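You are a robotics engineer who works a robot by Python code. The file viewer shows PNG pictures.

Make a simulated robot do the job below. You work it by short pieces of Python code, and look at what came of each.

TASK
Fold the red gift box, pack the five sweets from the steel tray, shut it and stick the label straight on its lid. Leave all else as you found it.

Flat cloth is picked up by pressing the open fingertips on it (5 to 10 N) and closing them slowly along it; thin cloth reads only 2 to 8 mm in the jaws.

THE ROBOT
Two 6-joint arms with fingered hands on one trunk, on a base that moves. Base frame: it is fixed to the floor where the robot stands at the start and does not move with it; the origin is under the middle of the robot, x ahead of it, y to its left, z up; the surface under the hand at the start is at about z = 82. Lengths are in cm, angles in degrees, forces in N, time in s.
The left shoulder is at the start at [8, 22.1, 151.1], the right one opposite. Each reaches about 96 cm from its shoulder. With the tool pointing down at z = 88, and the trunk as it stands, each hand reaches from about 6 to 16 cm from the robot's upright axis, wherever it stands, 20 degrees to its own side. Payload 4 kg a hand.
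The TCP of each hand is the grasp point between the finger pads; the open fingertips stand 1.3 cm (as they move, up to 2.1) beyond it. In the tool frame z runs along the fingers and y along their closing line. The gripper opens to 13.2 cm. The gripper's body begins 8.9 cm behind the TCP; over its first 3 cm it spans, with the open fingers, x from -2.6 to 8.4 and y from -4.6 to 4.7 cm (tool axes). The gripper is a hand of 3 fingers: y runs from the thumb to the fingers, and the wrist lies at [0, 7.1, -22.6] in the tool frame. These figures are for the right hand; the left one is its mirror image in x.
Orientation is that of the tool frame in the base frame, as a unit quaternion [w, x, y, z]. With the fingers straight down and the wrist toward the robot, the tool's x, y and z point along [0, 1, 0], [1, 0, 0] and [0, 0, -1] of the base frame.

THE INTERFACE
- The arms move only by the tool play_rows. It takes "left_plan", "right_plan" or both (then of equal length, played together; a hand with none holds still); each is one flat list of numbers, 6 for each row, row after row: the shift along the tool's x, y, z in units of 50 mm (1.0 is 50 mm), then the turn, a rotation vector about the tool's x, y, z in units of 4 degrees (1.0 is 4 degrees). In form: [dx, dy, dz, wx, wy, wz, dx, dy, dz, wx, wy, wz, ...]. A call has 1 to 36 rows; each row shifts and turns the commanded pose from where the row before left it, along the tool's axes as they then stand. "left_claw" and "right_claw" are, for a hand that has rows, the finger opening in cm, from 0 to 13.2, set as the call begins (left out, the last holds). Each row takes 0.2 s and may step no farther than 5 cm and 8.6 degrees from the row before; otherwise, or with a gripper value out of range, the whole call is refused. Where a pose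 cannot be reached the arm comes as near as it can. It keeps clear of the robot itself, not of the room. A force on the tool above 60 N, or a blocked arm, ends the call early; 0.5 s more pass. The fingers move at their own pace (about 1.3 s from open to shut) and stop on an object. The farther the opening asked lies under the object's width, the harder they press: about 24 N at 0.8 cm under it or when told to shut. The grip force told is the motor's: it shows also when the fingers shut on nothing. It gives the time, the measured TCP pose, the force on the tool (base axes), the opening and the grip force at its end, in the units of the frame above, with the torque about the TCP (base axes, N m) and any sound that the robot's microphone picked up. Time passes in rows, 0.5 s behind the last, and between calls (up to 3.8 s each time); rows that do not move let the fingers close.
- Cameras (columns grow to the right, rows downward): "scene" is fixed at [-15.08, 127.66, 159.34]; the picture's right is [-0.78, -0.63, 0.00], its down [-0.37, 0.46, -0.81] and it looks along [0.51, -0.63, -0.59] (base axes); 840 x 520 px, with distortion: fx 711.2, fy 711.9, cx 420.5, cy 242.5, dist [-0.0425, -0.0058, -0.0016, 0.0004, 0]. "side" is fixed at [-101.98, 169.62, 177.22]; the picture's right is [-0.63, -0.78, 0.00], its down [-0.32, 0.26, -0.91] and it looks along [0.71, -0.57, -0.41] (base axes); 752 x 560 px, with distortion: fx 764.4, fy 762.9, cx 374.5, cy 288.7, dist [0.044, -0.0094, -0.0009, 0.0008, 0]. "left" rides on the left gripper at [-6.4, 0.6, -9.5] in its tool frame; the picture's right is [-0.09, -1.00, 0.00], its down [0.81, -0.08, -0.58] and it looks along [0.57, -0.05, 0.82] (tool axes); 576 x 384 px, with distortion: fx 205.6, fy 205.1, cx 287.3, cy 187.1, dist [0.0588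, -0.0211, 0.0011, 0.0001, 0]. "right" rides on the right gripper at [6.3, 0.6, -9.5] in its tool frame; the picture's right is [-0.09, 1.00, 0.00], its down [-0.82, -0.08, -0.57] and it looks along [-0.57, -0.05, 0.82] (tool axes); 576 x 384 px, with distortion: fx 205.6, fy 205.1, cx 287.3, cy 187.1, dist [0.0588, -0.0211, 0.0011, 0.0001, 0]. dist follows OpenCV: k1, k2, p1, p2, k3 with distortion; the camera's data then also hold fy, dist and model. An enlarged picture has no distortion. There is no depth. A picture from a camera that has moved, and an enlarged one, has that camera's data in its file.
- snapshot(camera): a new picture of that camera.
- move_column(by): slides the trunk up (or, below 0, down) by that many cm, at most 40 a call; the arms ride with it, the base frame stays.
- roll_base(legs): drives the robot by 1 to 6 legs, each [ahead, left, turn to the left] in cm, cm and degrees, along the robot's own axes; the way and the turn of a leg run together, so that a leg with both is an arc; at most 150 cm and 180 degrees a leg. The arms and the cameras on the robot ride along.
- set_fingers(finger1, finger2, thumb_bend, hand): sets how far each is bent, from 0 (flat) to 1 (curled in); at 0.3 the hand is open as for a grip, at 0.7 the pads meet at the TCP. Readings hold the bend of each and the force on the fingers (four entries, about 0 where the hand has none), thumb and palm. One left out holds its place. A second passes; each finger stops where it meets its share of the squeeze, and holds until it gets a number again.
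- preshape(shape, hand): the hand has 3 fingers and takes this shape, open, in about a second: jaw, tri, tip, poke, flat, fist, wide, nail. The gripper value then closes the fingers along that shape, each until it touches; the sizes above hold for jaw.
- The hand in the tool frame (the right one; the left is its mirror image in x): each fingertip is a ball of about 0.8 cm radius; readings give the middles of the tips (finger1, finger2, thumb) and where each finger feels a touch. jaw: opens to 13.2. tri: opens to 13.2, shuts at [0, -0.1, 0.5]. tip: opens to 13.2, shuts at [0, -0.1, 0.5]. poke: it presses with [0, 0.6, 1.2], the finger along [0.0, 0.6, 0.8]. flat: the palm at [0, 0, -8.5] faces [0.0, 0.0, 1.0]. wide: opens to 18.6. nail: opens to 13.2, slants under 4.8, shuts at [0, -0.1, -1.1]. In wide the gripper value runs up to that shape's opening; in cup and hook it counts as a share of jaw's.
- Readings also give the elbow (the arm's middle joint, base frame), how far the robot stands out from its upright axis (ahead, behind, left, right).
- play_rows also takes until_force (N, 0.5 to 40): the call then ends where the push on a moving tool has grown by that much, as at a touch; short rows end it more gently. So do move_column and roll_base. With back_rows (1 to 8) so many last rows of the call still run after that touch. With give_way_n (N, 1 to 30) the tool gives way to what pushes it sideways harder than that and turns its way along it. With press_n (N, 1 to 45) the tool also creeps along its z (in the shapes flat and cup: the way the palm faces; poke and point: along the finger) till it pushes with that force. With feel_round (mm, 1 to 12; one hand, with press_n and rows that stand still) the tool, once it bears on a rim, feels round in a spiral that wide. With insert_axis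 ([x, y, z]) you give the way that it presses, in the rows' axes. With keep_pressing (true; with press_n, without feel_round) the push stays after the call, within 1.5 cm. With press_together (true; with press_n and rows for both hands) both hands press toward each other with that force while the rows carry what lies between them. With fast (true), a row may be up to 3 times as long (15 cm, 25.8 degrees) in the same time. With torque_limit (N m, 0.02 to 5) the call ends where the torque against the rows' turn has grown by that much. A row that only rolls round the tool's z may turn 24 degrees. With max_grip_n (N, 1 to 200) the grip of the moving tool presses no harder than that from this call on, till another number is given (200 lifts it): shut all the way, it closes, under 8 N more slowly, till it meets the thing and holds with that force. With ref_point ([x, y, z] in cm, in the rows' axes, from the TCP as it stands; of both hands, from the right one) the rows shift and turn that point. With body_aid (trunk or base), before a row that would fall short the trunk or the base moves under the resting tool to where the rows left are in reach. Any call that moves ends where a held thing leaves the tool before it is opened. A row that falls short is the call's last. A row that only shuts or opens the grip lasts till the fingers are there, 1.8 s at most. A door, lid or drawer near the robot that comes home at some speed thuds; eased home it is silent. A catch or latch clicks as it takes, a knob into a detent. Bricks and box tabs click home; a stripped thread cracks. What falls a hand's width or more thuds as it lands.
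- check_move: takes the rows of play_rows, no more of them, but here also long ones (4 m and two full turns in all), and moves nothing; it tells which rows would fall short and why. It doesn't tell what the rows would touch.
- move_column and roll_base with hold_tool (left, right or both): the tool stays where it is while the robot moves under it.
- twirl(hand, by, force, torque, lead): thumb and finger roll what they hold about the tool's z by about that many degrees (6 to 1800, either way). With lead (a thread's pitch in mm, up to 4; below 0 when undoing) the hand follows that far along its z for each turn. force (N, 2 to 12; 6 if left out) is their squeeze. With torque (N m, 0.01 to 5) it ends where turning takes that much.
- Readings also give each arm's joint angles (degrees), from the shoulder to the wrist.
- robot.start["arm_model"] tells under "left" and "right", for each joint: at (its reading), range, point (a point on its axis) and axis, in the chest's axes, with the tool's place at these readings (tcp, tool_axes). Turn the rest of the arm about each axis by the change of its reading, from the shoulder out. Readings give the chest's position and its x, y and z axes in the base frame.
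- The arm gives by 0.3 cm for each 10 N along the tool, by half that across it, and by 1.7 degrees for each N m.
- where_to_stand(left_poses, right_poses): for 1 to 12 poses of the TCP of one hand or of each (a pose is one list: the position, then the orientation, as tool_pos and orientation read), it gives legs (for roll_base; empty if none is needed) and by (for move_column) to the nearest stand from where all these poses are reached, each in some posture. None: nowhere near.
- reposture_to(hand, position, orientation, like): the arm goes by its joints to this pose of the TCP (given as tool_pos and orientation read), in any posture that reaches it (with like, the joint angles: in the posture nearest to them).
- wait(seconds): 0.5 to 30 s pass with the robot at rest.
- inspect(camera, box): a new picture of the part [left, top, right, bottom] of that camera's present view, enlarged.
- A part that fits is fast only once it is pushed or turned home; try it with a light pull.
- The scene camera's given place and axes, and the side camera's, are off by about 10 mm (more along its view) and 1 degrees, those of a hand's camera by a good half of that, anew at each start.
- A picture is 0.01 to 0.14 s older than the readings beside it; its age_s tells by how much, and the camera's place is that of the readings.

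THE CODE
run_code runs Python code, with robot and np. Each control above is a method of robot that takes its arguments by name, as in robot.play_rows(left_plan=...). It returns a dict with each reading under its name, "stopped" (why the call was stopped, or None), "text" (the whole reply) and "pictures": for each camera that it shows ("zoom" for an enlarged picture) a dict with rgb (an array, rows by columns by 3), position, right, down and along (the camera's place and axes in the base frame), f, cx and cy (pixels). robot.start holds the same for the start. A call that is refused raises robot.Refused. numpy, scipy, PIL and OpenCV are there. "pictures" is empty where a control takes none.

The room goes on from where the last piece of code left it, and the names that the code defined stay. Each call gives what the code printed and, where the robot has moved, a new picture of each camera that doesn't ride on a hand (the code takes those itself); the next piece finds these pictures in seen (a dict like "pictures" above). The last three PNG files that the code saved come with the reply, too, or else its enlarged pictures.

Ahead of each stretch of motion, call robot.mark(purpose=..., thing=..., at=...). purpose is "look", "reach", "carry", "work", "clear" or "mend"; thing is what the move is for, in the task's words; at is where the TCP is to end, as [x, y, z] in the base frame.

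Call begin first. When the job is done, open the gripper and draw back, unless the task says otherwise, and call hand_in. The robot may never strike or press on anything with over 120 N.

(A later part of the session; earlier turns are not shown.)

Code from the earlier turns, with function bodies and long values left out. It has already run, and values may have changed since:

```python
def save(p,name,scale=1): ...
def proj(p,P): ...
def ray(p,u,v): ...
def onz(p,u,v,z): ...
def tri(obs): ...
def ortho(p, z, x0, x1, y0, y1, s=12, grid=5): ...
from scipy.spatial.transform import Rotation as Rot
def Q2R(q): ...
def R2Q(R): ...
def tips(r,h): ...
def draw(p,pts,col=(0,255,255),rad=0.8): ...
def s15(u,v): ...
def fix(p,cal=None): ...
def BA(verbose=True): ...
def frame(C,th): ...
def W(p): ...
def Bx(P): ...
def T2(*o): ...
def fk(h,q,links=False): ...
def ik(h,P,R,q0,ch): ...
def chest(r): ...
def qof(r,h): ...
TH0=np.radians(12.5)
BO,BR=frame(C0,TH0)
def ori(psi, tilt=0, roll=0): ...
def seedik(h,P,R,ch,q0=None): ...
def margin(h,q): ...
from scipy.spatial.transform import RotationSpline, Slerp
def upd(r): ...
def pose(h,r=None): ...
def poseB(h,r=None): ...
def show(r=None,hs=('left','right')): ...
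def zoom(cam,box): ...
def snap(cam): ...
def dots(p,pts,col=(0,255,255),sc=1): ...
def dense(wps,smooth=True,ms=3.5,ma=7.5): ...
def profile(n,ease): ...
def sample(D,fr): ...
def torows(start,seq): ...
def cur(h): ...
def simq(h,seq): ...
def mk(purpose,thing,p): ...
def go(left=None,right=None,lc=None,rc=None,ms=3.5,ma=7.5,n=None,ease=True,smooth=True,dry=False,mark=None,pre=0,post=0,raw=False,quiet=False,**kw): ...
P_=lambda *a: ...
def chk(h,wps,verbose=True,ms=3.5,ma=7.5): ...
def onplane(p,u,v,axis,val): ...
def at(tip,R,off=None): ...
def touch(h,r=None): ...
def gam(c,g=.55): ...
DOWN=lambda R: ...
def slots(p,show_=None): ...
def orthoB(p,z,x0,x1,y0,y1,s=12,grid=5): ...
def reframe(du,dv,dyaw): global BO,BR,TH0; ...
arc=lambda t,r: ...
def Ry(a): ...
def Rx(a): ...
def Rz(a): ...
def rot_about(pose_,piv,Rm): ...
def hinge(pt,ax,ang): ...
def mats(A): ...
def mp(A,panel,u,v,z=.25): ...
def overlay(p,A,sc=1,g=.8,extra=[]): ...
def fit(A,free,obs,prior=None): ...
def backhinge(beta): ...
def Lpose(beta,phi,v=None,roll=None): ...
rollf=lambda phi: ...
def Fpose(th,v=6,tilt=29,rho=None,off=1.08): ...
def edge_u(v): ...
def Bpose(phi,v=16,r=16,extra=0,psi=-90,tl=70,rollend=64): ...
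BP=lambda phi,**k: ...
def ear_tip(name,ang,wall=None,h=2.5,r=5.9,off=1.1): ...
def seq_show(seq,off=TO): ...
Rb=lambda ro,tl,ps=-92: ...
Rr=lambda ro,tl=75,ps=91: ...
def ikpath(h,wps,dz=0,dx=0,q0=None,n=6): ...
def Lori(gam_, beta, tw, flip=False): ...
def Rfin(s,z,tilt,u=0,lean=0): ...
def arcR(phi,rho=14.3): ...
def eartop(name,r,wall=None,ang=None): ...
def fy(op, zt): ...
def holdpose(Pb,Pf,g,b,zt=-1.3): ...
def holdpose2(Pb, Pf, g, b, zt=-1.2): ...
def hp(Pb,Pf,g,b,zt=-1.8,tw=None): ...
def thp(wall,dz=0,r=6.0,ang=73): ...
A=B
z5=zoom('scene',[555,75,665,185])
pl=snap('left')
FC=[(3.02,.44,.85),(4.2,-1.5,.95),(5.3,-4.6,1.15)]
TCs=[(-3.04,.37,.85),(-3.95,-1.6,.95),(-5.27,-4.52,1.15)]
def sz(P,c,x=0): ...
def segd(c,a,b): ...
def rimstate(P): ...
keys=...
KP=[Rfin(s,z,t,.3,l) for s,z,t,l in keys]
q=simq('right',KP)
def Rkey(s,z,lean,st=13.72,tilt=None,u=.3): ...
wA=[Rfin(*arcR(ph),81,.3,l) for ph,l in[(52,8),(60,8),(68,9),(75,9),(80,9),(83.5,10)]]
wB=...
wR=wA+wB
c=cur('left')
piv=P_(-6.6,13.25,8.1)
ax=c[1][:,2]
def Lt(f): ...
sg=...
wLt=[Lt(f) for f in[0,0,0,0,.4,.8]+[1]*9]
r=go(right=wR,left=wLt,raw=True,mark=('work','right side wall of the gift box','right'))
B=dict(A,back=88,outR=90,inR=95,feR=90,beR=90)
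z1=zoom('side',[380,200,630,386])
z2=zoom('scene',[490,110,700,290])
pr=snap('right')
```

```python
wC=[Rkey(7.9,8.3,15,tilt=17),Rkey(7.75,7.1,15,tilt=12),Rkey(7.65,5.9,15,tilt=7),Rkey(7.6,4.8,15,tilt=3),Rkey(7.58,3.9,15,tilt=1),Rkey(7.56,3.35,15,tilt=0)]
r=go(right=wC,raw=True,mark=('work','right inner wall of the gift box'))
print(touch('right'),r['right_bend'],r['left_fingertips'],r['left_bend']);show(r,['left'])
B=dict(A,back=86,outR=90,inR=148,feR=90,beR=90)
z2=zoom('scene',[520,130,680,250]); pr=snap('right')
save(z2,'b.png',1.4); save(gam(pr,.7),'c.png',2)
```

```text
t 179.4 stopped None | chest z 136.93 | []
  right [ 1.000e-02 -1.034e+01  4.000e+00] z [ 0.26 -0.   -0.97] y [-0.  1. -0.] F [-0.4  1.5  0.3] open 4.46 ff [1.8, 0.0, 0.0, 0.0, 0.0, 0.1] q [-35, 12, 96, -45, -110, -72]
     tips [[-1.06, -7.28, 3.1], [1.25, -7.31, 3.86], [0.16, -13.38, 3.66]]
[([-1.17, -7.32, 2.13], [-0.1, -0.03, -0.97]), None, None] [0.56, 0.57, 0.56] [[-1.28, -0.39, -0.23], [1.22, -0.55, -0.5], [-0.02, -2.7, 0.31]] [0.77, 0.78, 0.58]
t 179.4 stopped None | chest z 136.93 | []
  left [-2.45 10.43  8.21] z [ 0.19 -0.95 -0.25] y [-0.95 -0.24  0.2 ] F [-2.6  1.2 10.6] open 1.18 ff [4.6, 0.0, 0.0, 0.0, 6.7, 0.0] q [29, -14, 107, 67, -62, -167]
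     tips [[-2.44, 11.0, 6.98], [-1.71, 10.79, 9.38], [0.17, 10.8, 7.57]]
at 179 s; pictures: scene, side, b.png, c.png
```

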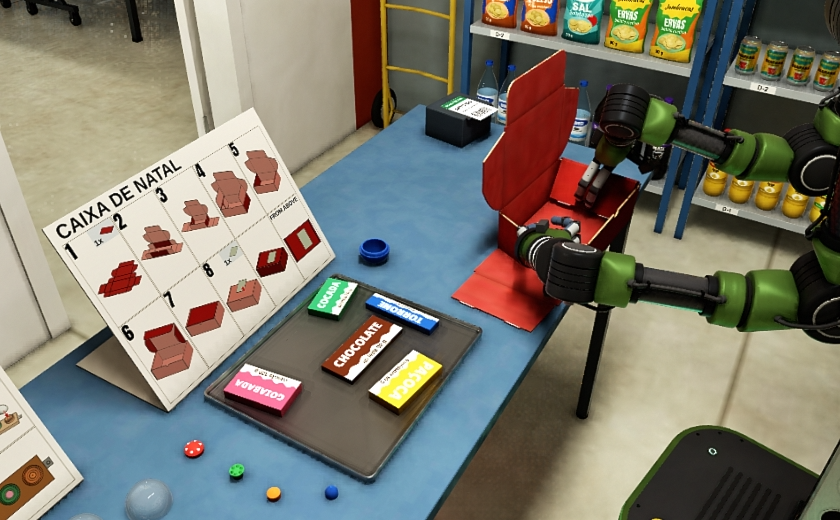

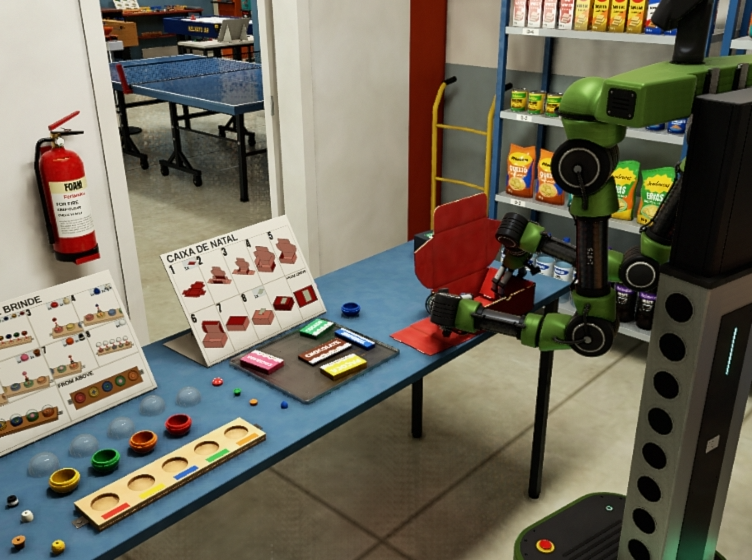

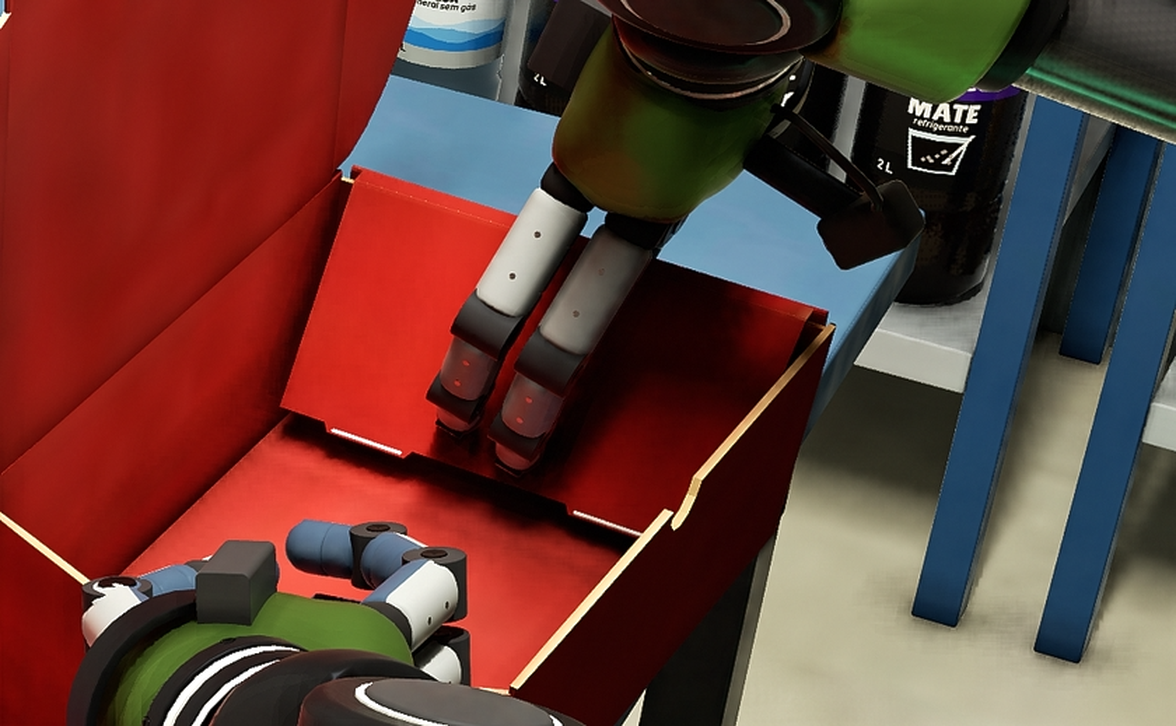

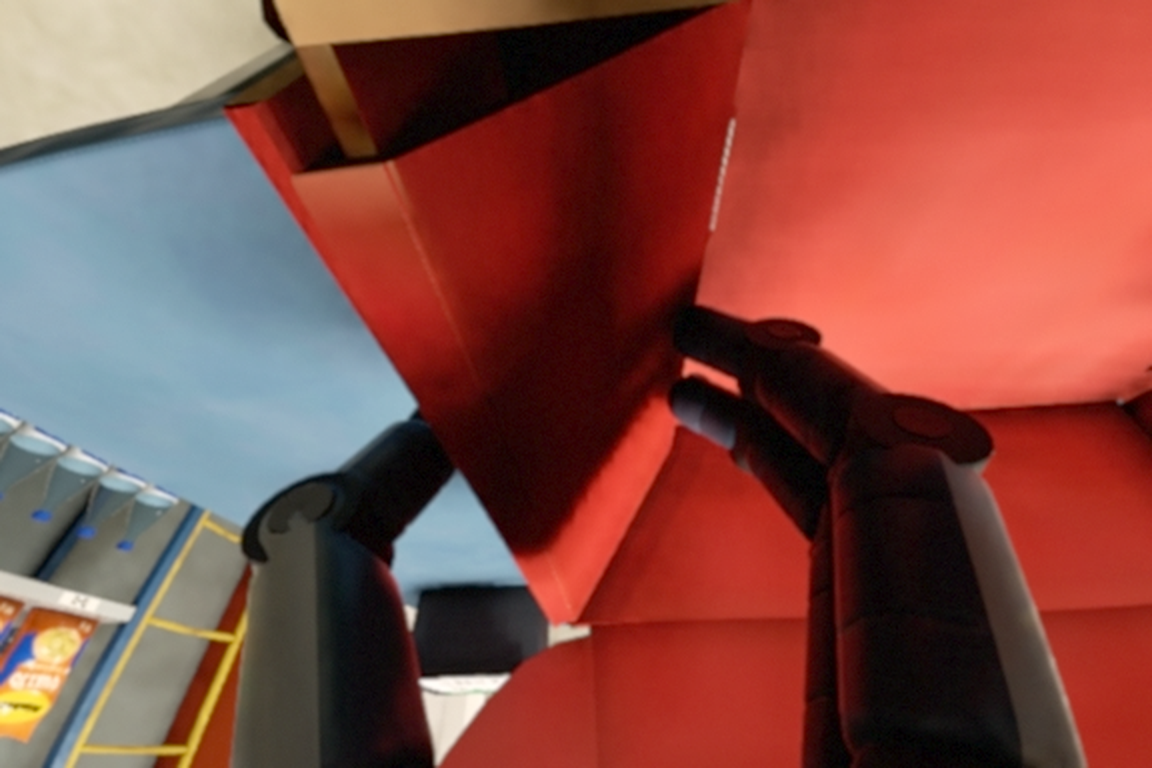

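```python
mk('work','right inner wall of the gift box',poseB('right')[0])
r=upd(robot.set_fingers(finger1=.87,finger2=.87,hand='right'));show(r);print(touch('right'),r['right_bend'])
print([l for l in r['text'].split('\n') if not l.startswith(('left_','right_'))])
z2=zoom('scene',[520,130,680,250]); pr=snap('right')
save(z2,'b.png',1.4); save(gam(pr,.7),'c.png',2)
```

```text
t 180.9 stopped None | chest z 136.93 | []
  left [-2.27 10.15  8.1 ] z [ 0.18 -0.95 -0.25] y [-0.95 -0.24  0.21] F [-0.3 -0.2  7. ] open 1.4 ff [7.1, 0.0, 0.0, 0.1, 0.1, 0.1] q [29, -14, 106, 67, -62, -166]
     tips [[-2.42, 10.79, 6.99], [-1.52, 10.51, 9.26], [0.46, 10.46, 7.4]]
  right [ 1.000e-02 -1.041e+01  3.810e+00] z [ 0.26 -0.   -0.97] y [-0.  1. -0.] F [-0.5  3.9 -0.6] open 4.07 ff [0.0, 7.0, 0.0, 0.0, 4.2, 0.0] q [-35, 12, 96, -45, -110, -72]
     tips [[-0.93, -8.55, 2.82], [1.01, -10.53, 4.75], [0.13, -13.98, 3.48]]
[None, ([0.7, -10.98, 4.1], [-0.31, -0.44, -0.65]), ([0.2, -13.24, 3.39], [0.07, 0.74, -0.09])] [0.63, 0.77, 0.54]
['time_s: 180.9', 'trunk travel left (down, up): [-61.9, 22.1]', 'robot x, y, heading: [-18.44, 16.61, -3.7]', 'stands out: [53.6, 29.0, 42.4, 32.0]', 'chest position: [-18.52, 16.27, 136.93]', 'chest axes: [[0.9977, -0.0673, -0.001], [0.0673, 0.9977, -0.0008], [0.001, 0.0007, 1.0]]']
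at 181 s; pictures: scene, side, b.png, c.png
```

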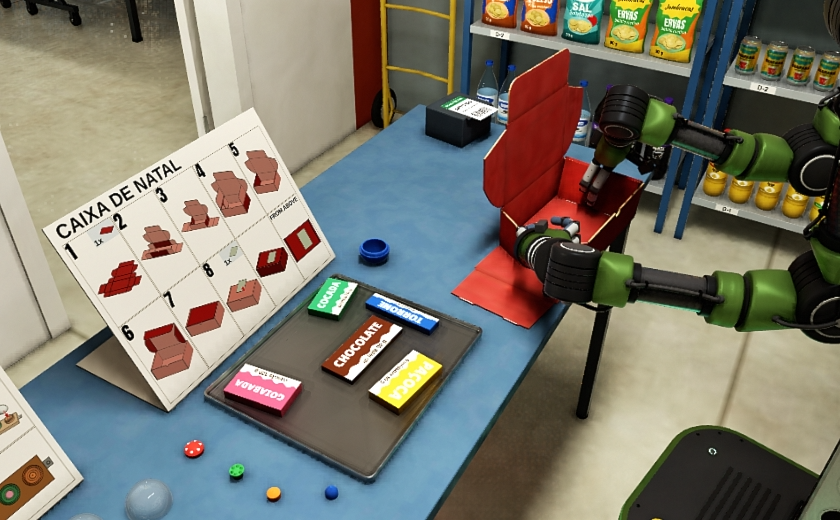

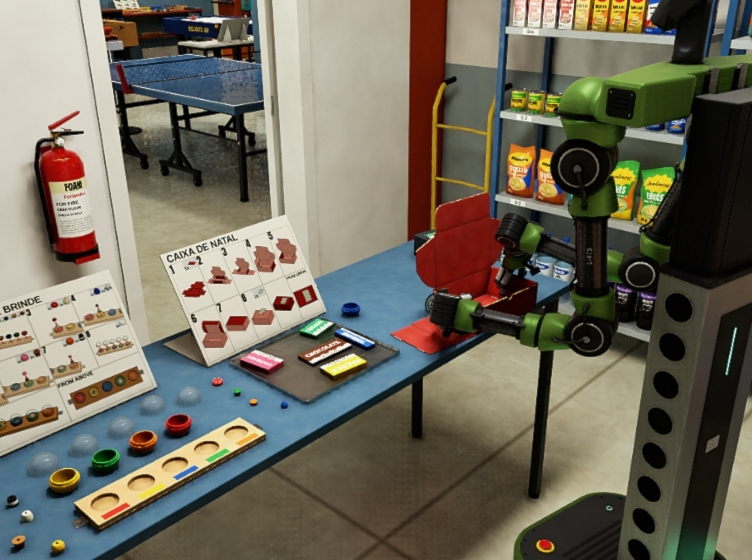

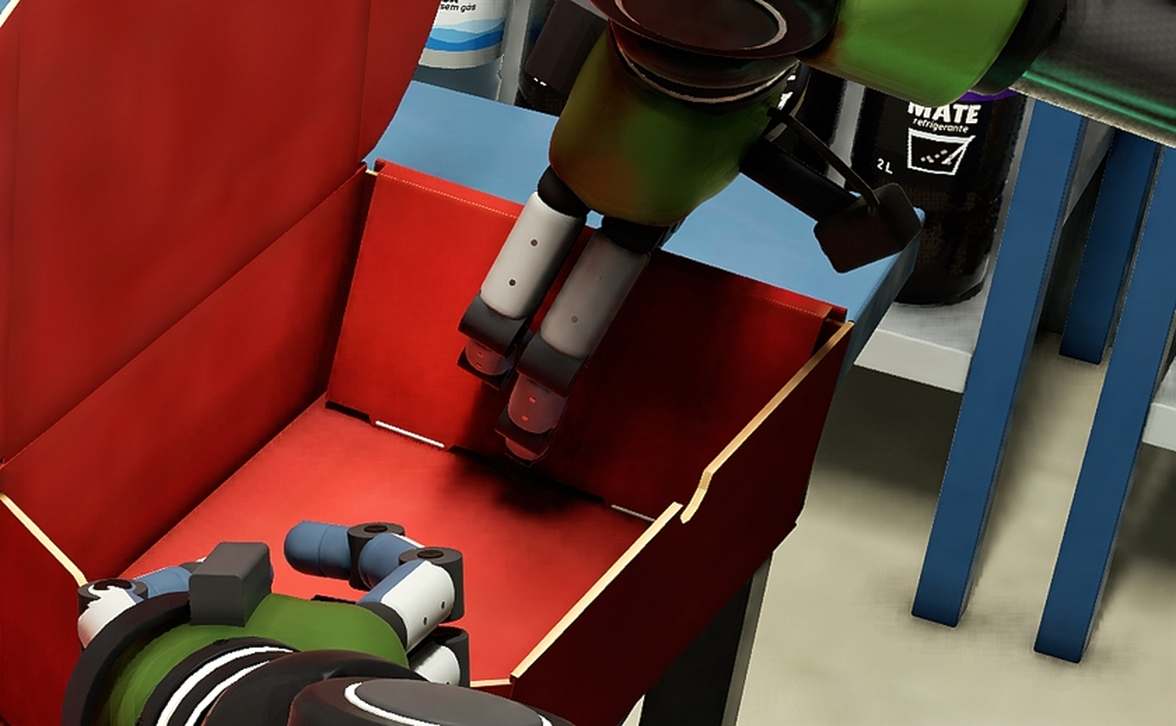

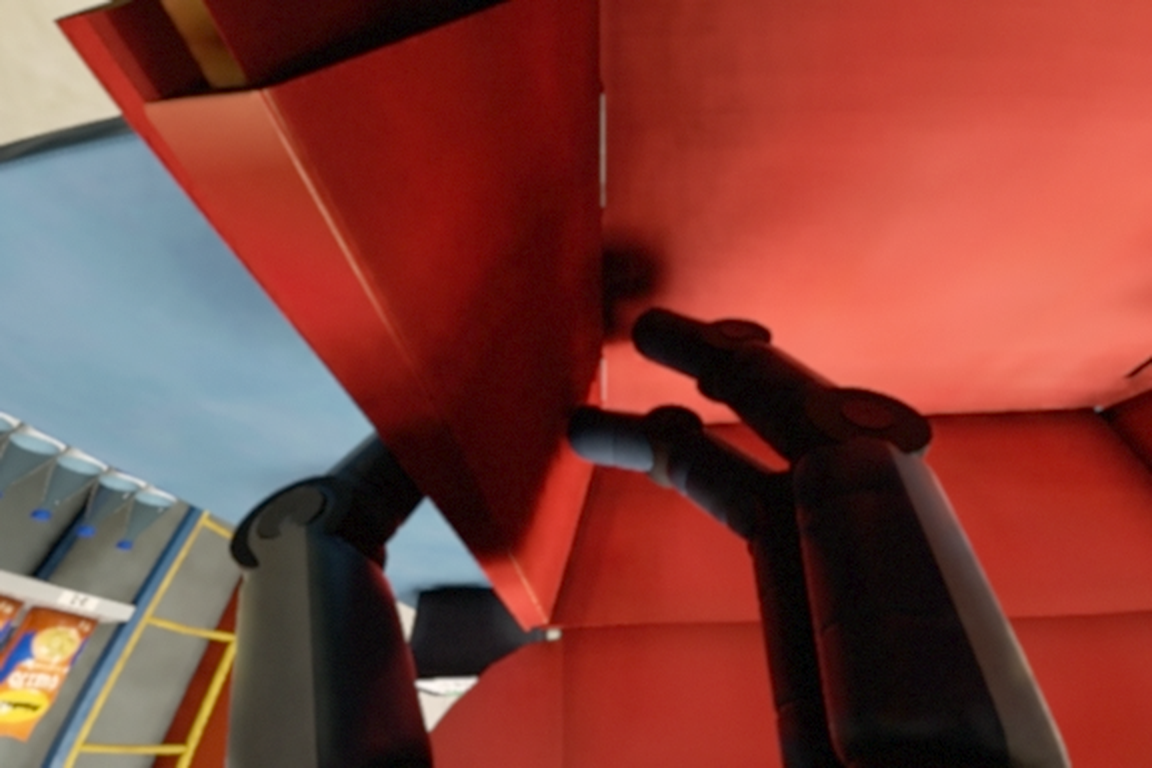

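```python
z1=zoom('side',[380,200,630,386]);z3=zoom('scene',[440,150,700,350])
B=dict(A,back=86,outR=88,inR=165,feR=90,beR=90,front=86)
obs=[(z2,1.4,367,166,'back',16.2,-12.33),(z2,1.4,852,323,'front',-16.2,-12.33),(z2,1.4,513,680,'front',-16.2,12.33),(z2,1.4,684,520,'front',-15.15,0),(z2,1.4,378,160,'outR',8.15,-20.9),(z2,1.4,846,311,'outR',-8.15,-20.9),(z2,1.4,795,522,'base',-8.15,-12.5),
 (seen['scene']|{'cam':'scene'},1,451,294,'inL',7.55,29.33),(seen['scene']|{'cam':'scene'},1,529.5,328,'inL',-7.55,29.33),(seen['scene']|{'cam':'scene'},1,484,161,'dustL',29,18.7),(seen['scene']|{'cam':'scene'},1,584,87,'dustR',29,-18.7)]
B=fit(B,['u','v','yaw','back','front','outR'],obs)
save(overlay(z1,B,1.4),'a.png'); save(overlay(z3,B,1.4),'b.png'); save(overlay(pr,B,2),'c.png')
```

```text
{'u': -0.2, 'v': -0.67, 'yaw': -1.49, 'back': 85.9, 'front': 86.63, 'outR': 90.16} res mm [0.8 0.4 0.2 0.4 1.2 1.1 1.4 1.9 2.  3.2 1.6]
at 181 s; pictures: a.png, b.png, c.png
```

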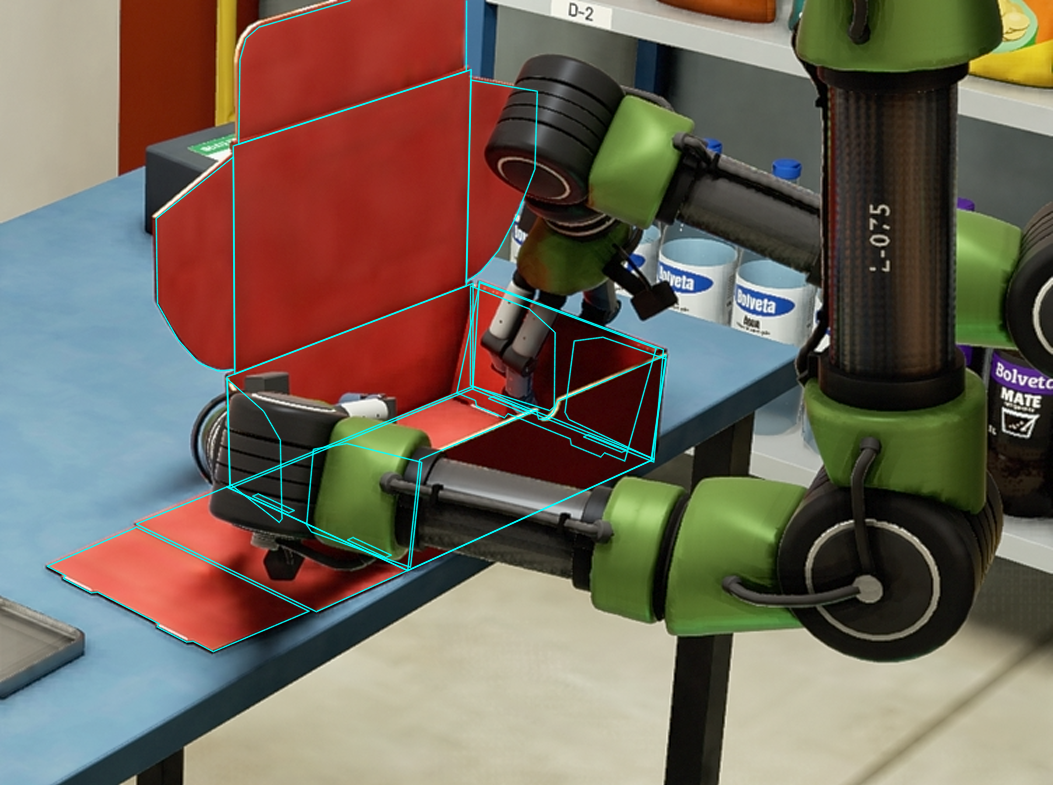

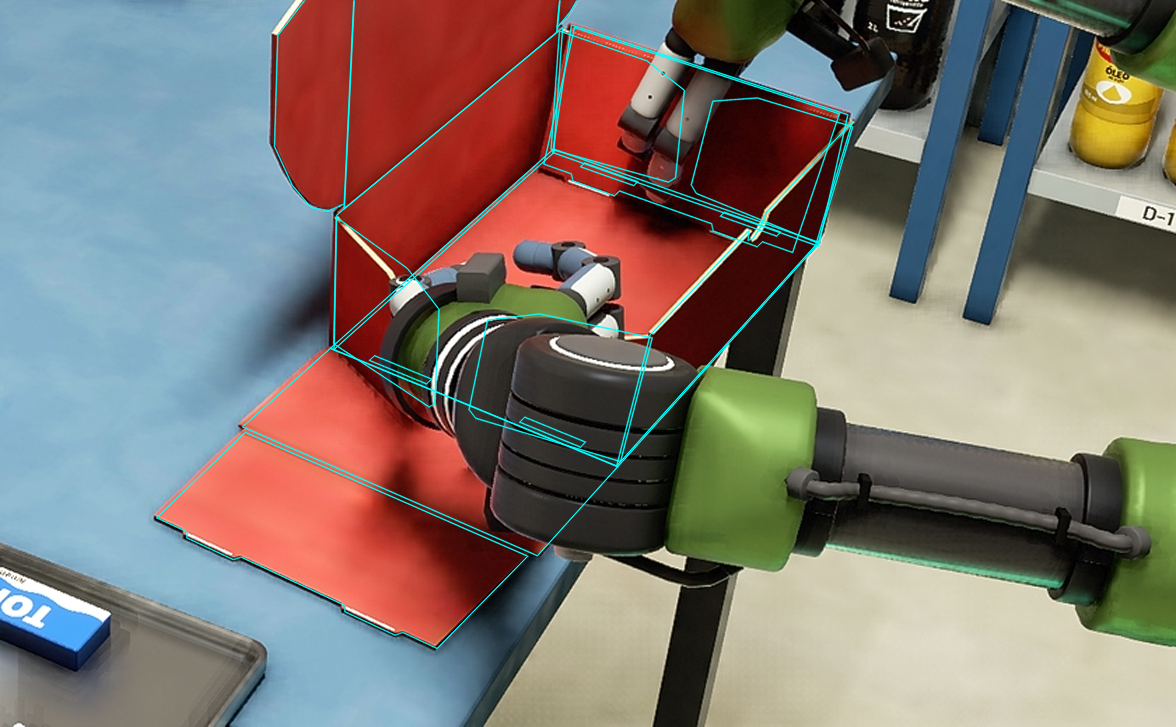

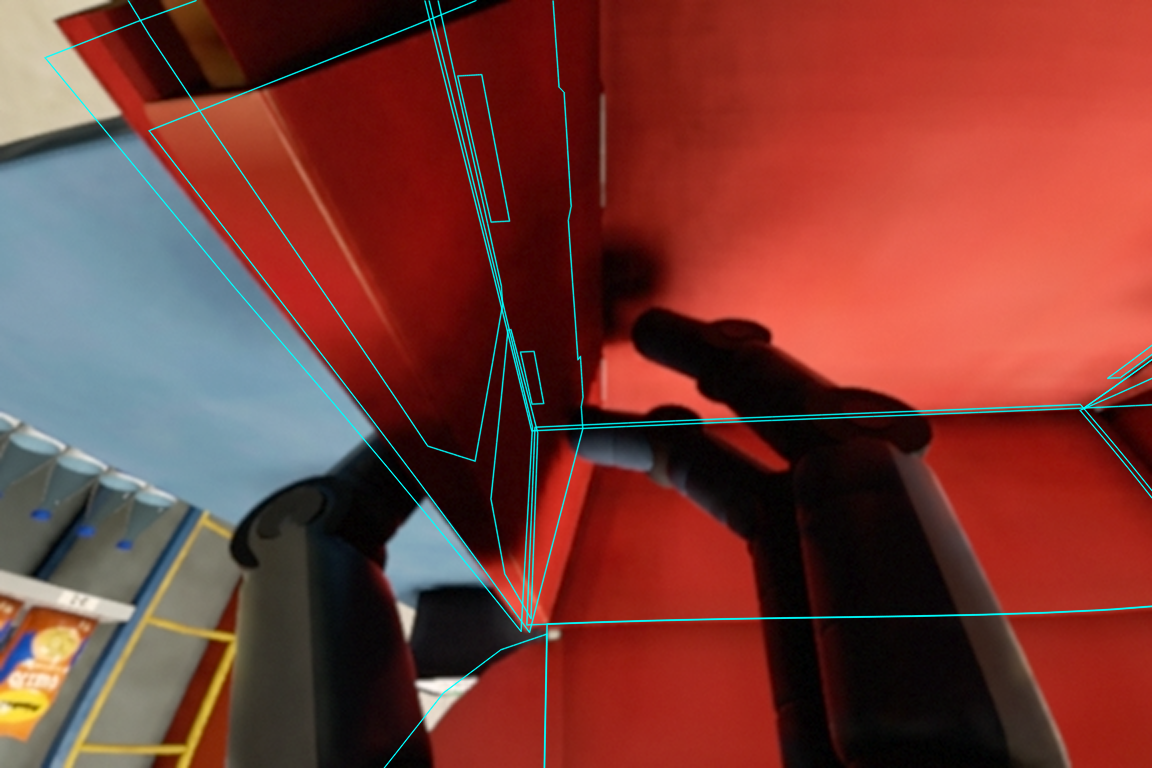

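```python
A=B;reframe(A['u'],A['v'],A['yaw']);A.update(u=0,v=0,yaw=0)
c=cur('right');print(c[0].round(2),c[1][:,1].round(3))
Rq=Rfin(0,0,0,0,15)[1]
sl=Slerp([0,1],Rot.from_matrix([c[1],Rq]))
w=[(P_(c[0][0],-s,z),sl(f).as_matrix()) for s,z,f in[(10.7,2.7,.5),(11.5,2.35,1),(11.85,2.3,1),(11.9,2.3,1),(11.9,2.3,1),(11.9,2.3,1)]]
r=go(right=w,raw=True,rc=0,mark=('work','right inner wall of the gift box'))
print(touch('right'),r['right_bend'],r['right_finger_force']);show(r,['left'])
print([l for l in r['text'].split('\n') if not l.startswith(('left_','right_'))])
z2=zoom('scene',[520,130,680,250]); pr=snap('right')
save(z2,'b.png',1.4); save(gam(pr,.7),'c.png',2)
```

```text
[ 0.63 -9.87  3.81] [-0.026  1.     0.   ]
t 182.9 stopped None | chest z 136.94 | []
  right [  0.51 -12.     2.28] z [ 0.26  0.   -0.97] y [-0.01  1.    0.  ] F [-0.7  0.6  2.3] open 1.42 ff [10.6, 6.1, 0.0, 0.0, 16.9, 0.0] q [-33, 10, 96, -44, -108, -71]
     tips [[-0.61, -12.03, 1.55], [1.7, -11.86, 2.42], [0.61, -13.97, 2.24]]
[([-0.54, -12.38, 1.5], [0.07, -0.35, -0.06]), ([1.55, -12.36, 2.35], [-0.14, -0.5, -0.07]), ([0.6, -13.39, 2.22], [-0.01, 0.58, -0.02])] [0.73, 0.74, 0.61] 24.0
t 182.9 stopped None | chest z 136.94 | []
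  left [-2.36 10.73  8.08] z [ 0.21 -0.95 -0.25] y [-0.94 -0.26  0.21] F [ 0.6 -0.4  4.4] open 1.39 ff [6.0, 0.0, 0.1, 0.0, 0.0, 0.0] q [29, -14, 106, 67, -62, -166]
     tips [[-2.53, 11.36, 6.97], [-1.62, 11.11, 9.24], [0.36, 11.11, 7.38]]
['time_s: 182.9', "right joints allow a turn about the tool's z of: [10.0, -100.0]", 'trunk travel left (down, up): [-61.9, 22.1]', 'robot x, y, heading: [-18.44, 16.6, -3.7]', 'stands out: [54.0, 29.0, 42.4, 31.9]', 'chest position: [-18.52, 16.2, 136.94]', 'chest axes: [[0.9977, -0.0674, -0.0009], [0.0674, 0.9977, -0.0004], [0.001, 0.0003, 1.0]]']
at 183 s; pictures: scene, side, b.png, c.png
```

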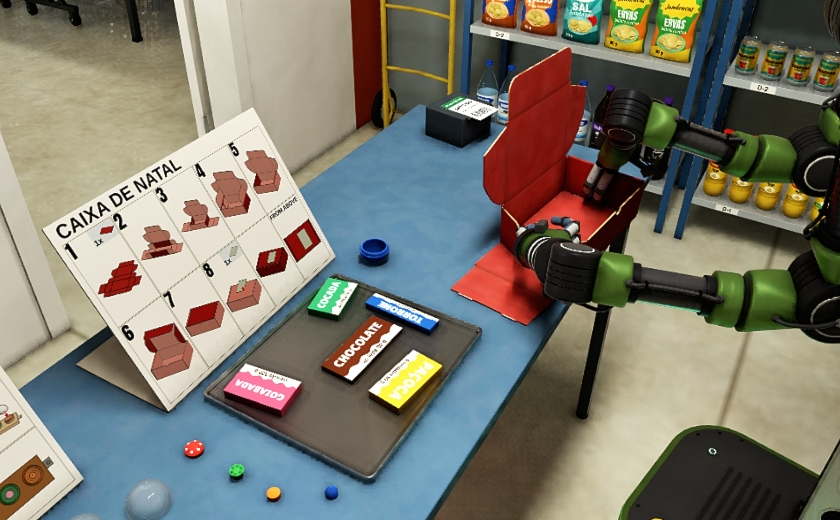

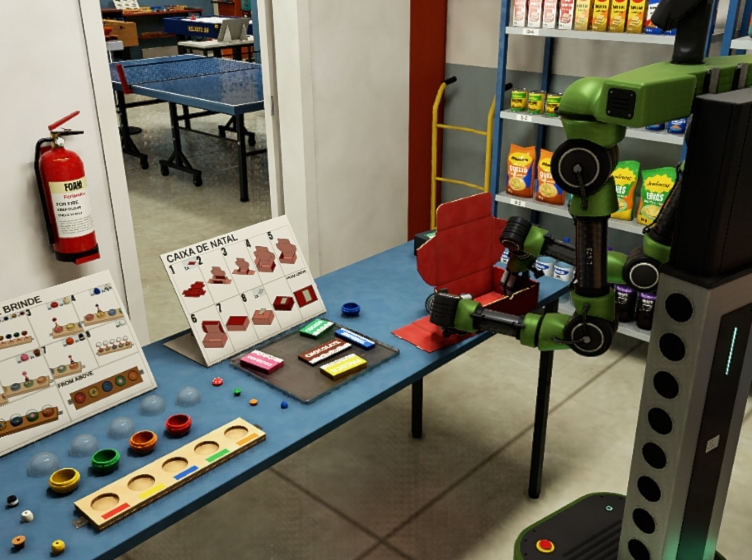

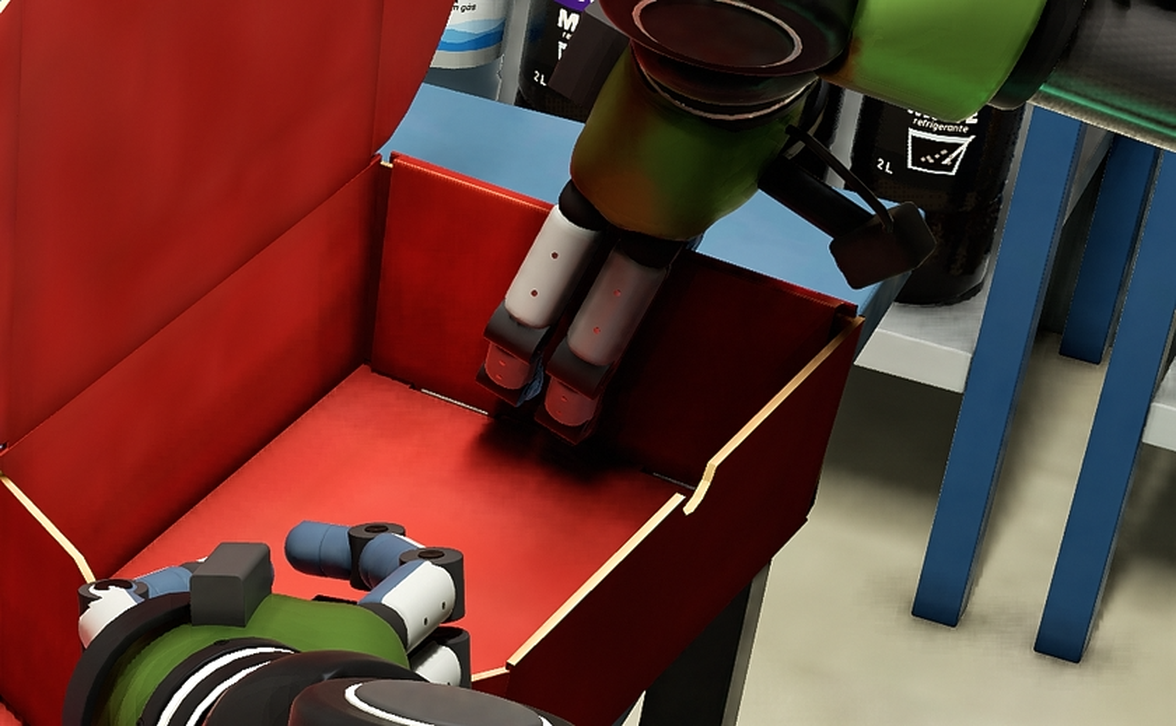

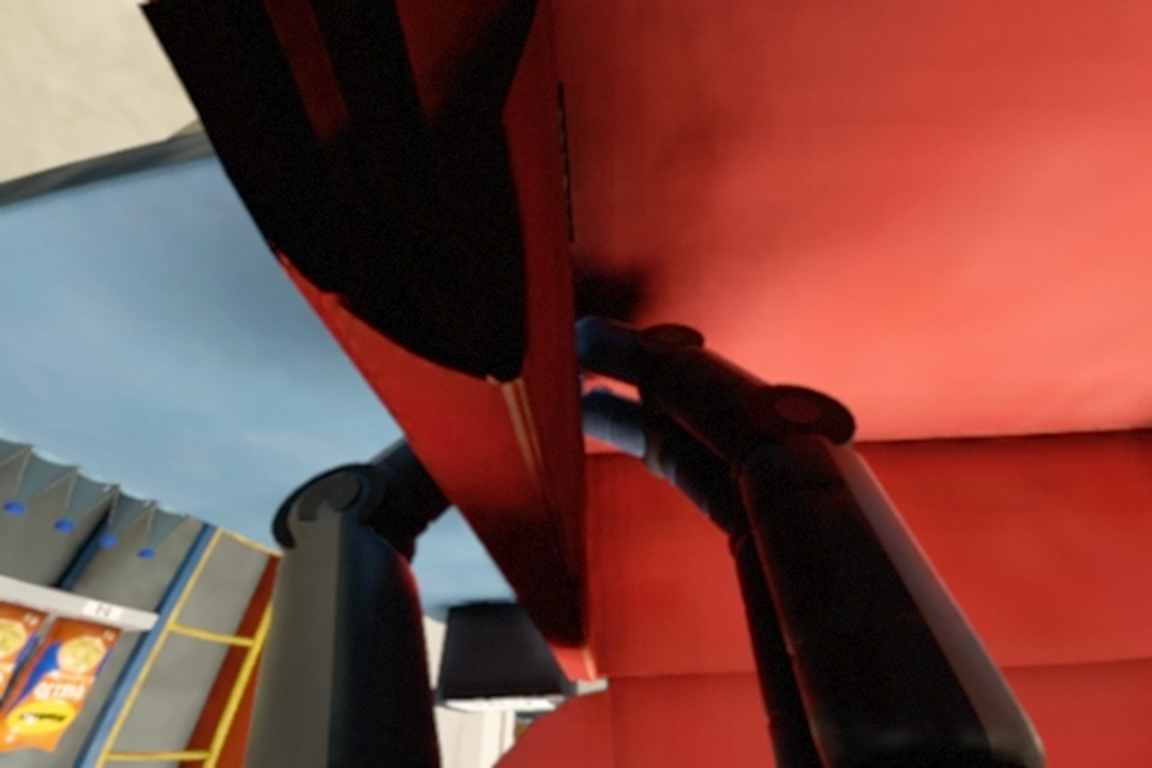

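```python
za=zoom('scene',[565,175,625,215]);save(za,'a.png',1.2)
c=cur('right')
w=[(c[0]-[0,0,d],c[1]) for d in(.25,.5,.7,.85,1.0)]
r=go(right=w,raw=True,until_force=20,mark=('work','right inner wall of the gift box'))
print(touch('right'),r['right_bend'],r['right_finger_force']);show(r,['left'])
print([l for l in r['text'].split('\n') if not l.startswith(('left_','right_'))])
zb=zoom('scene',[565,175,625,215]);save(zb,'b.png',1.2); pr=snap('right'); save(gam(pr,.7),'c.png',2)
```

```text
t 184.2 stopped None | chest z 136.96 | ['heard: click, click']
  right [  0.52 -11.77   2.27] z [ 0.27 -0.   -0.96] y [-0.01  1.   -0.  ] F [-3.4 -2.1 20.3] open 1.41 ff [13.8, 8.2, 0.1, 0.0, 23.9, 0.1] q [-33, 10, 95, -44, -107, -70]
     tips [[-0.57, -11.74, 1.64], [1.7, -11.63, 2.42], [0.62, -13.74, 2.24]]
[([-0.56, -12.21, 1.63], [0.02, -0.47, -0.01]), ([1.62, -12.24, 2.34], [-0.08, -0.61, -0.08]), ([0.61, -13.23, 2.21], [-0.0, 0.51, -0.03])] [0.73, 0.74, 0.61] 23.3
t 184.2 stopped None | chest z 136.96 | ['heard: click, click']
  left [-2.52 10.98  8.21] z [ 0.21 -0.95 -0.25] y [-0.94 -0.26  0.21] F [0.8 0.2 4.8] open 1.35 ff [5.0, 0.0, 0.0, 0.1, 0.0, 0.0] q [29, -14, 106, 67, -62, -167]
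     tips [[-2.68, 11.62, 7.1], [-1.79, 11.37, 9.37], [0.2, 11.36, 7.52]]
['time_s: 184.2', "right joints allow a turn about the tool's z of: [10.0, -100.0]", 'trunk travel left (down, up): [-61.9, 22.1]', 'robot x, y, heading: [-18.45, 16.61, -3.7]', 'stands out: [54.1, 29.0, 42.4, 31.9]', 'chest position: [-18.75, 16.32, 136.96]', 'chest axes: [[0.9977, -0.0673, 0.001], [0.0673, 0.9977, -0.0005], [-0.001, 0.0005, 1.0]]', 'heard: click, click']
at 184 s; pictures: scene, side, a.png, b.png, c.png
```

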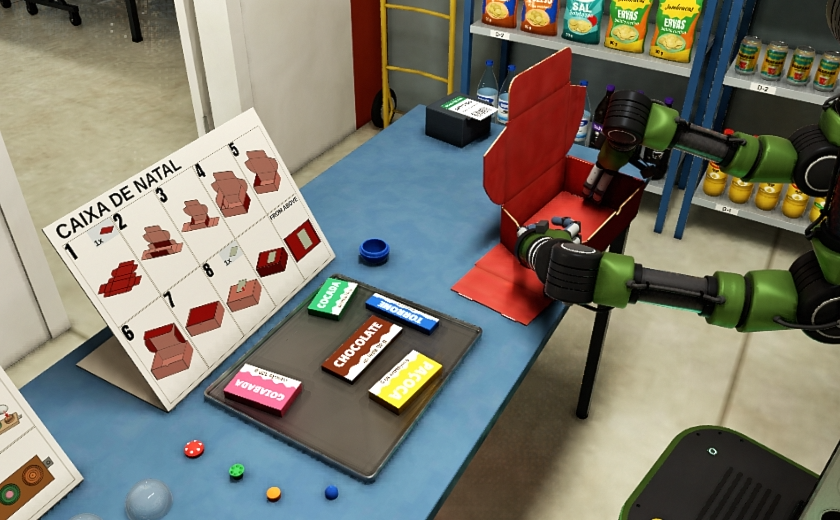

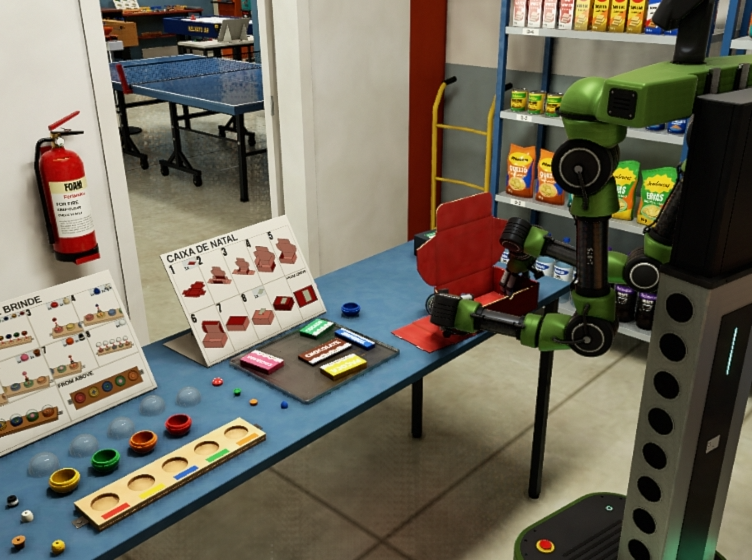

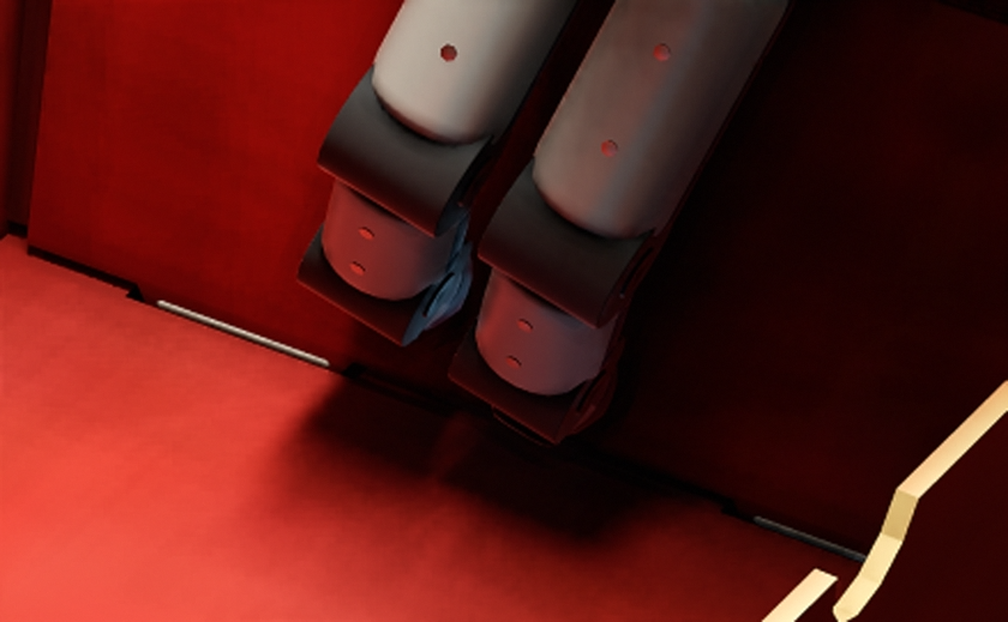

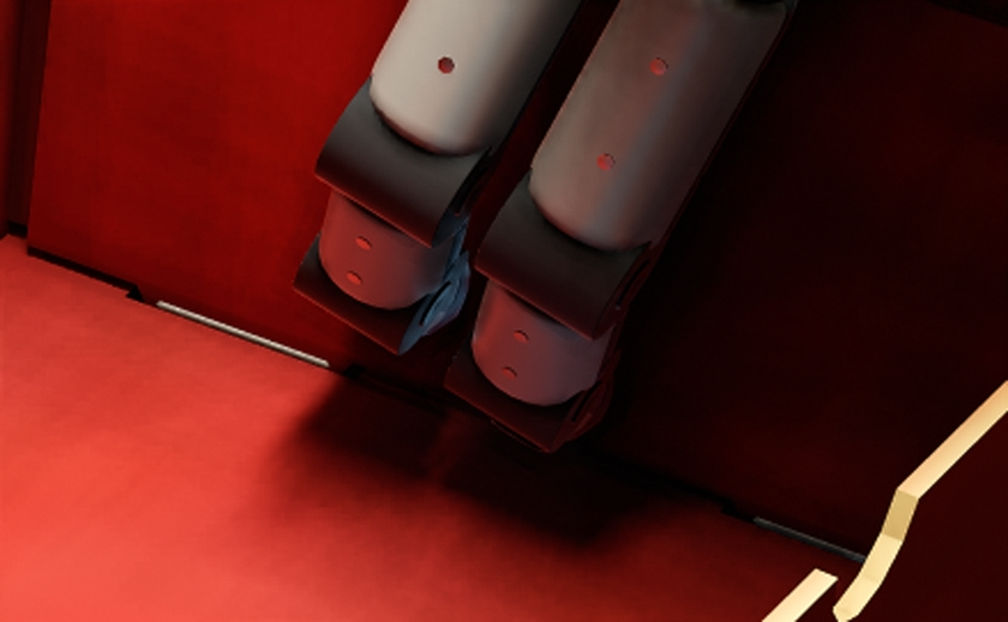

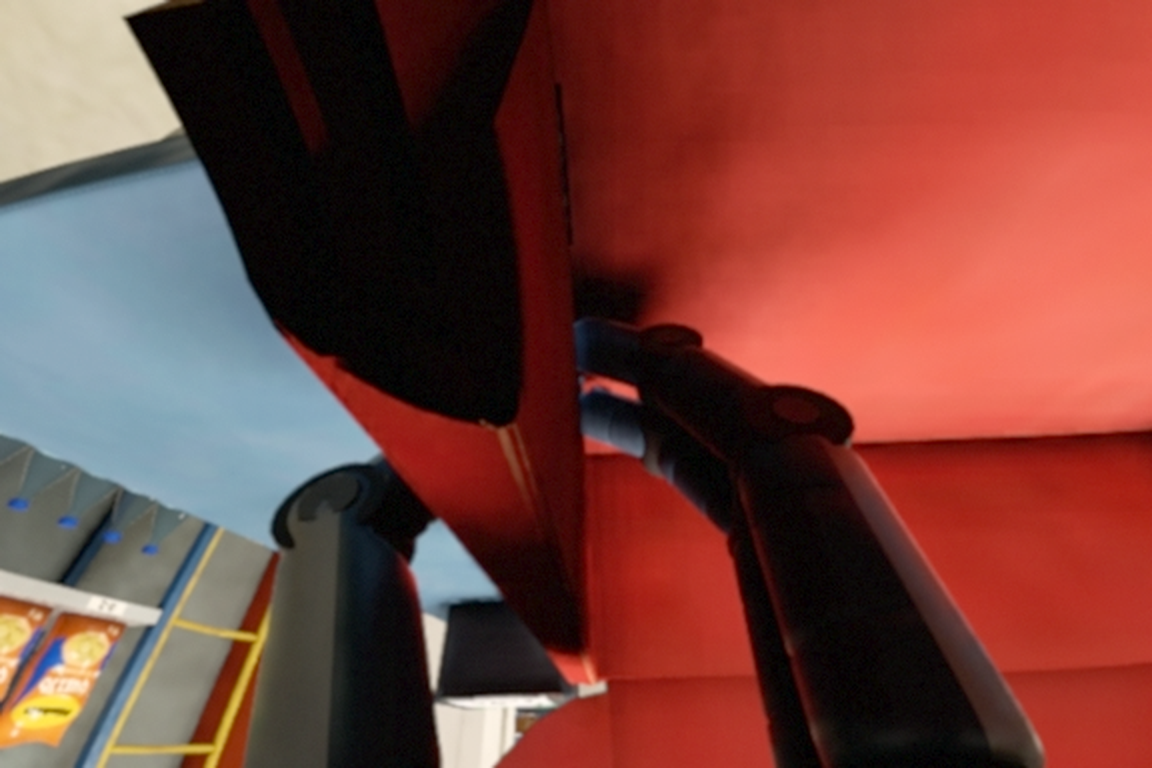

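```python
A.update(outR=90,inR=180,feR=90,beR=90,v=-.7)
z2=zoom('scene',[440,150,700,350]);z1=zoom('side',[380,200,630,386]);pl=snap('left')
save(overlay(z2,A,1.4),'a.png');save(overlay(z1,A,1.4),'b.png');save(overlay(pl,A,2),'c.png')
print(np.degrees(TH0),BO,[round(edge_u(v),2) for v in(-13,0,13,28)])
```

```text
1.7047540632275153 [31.86010318 19.97870144 81.94      ] [np.float64(-5.9), np.float64(-7.3), np.float64(-8.71), np.float64(-10.32)]
at 184 s; pictures: a.png, b.png, c.png
```

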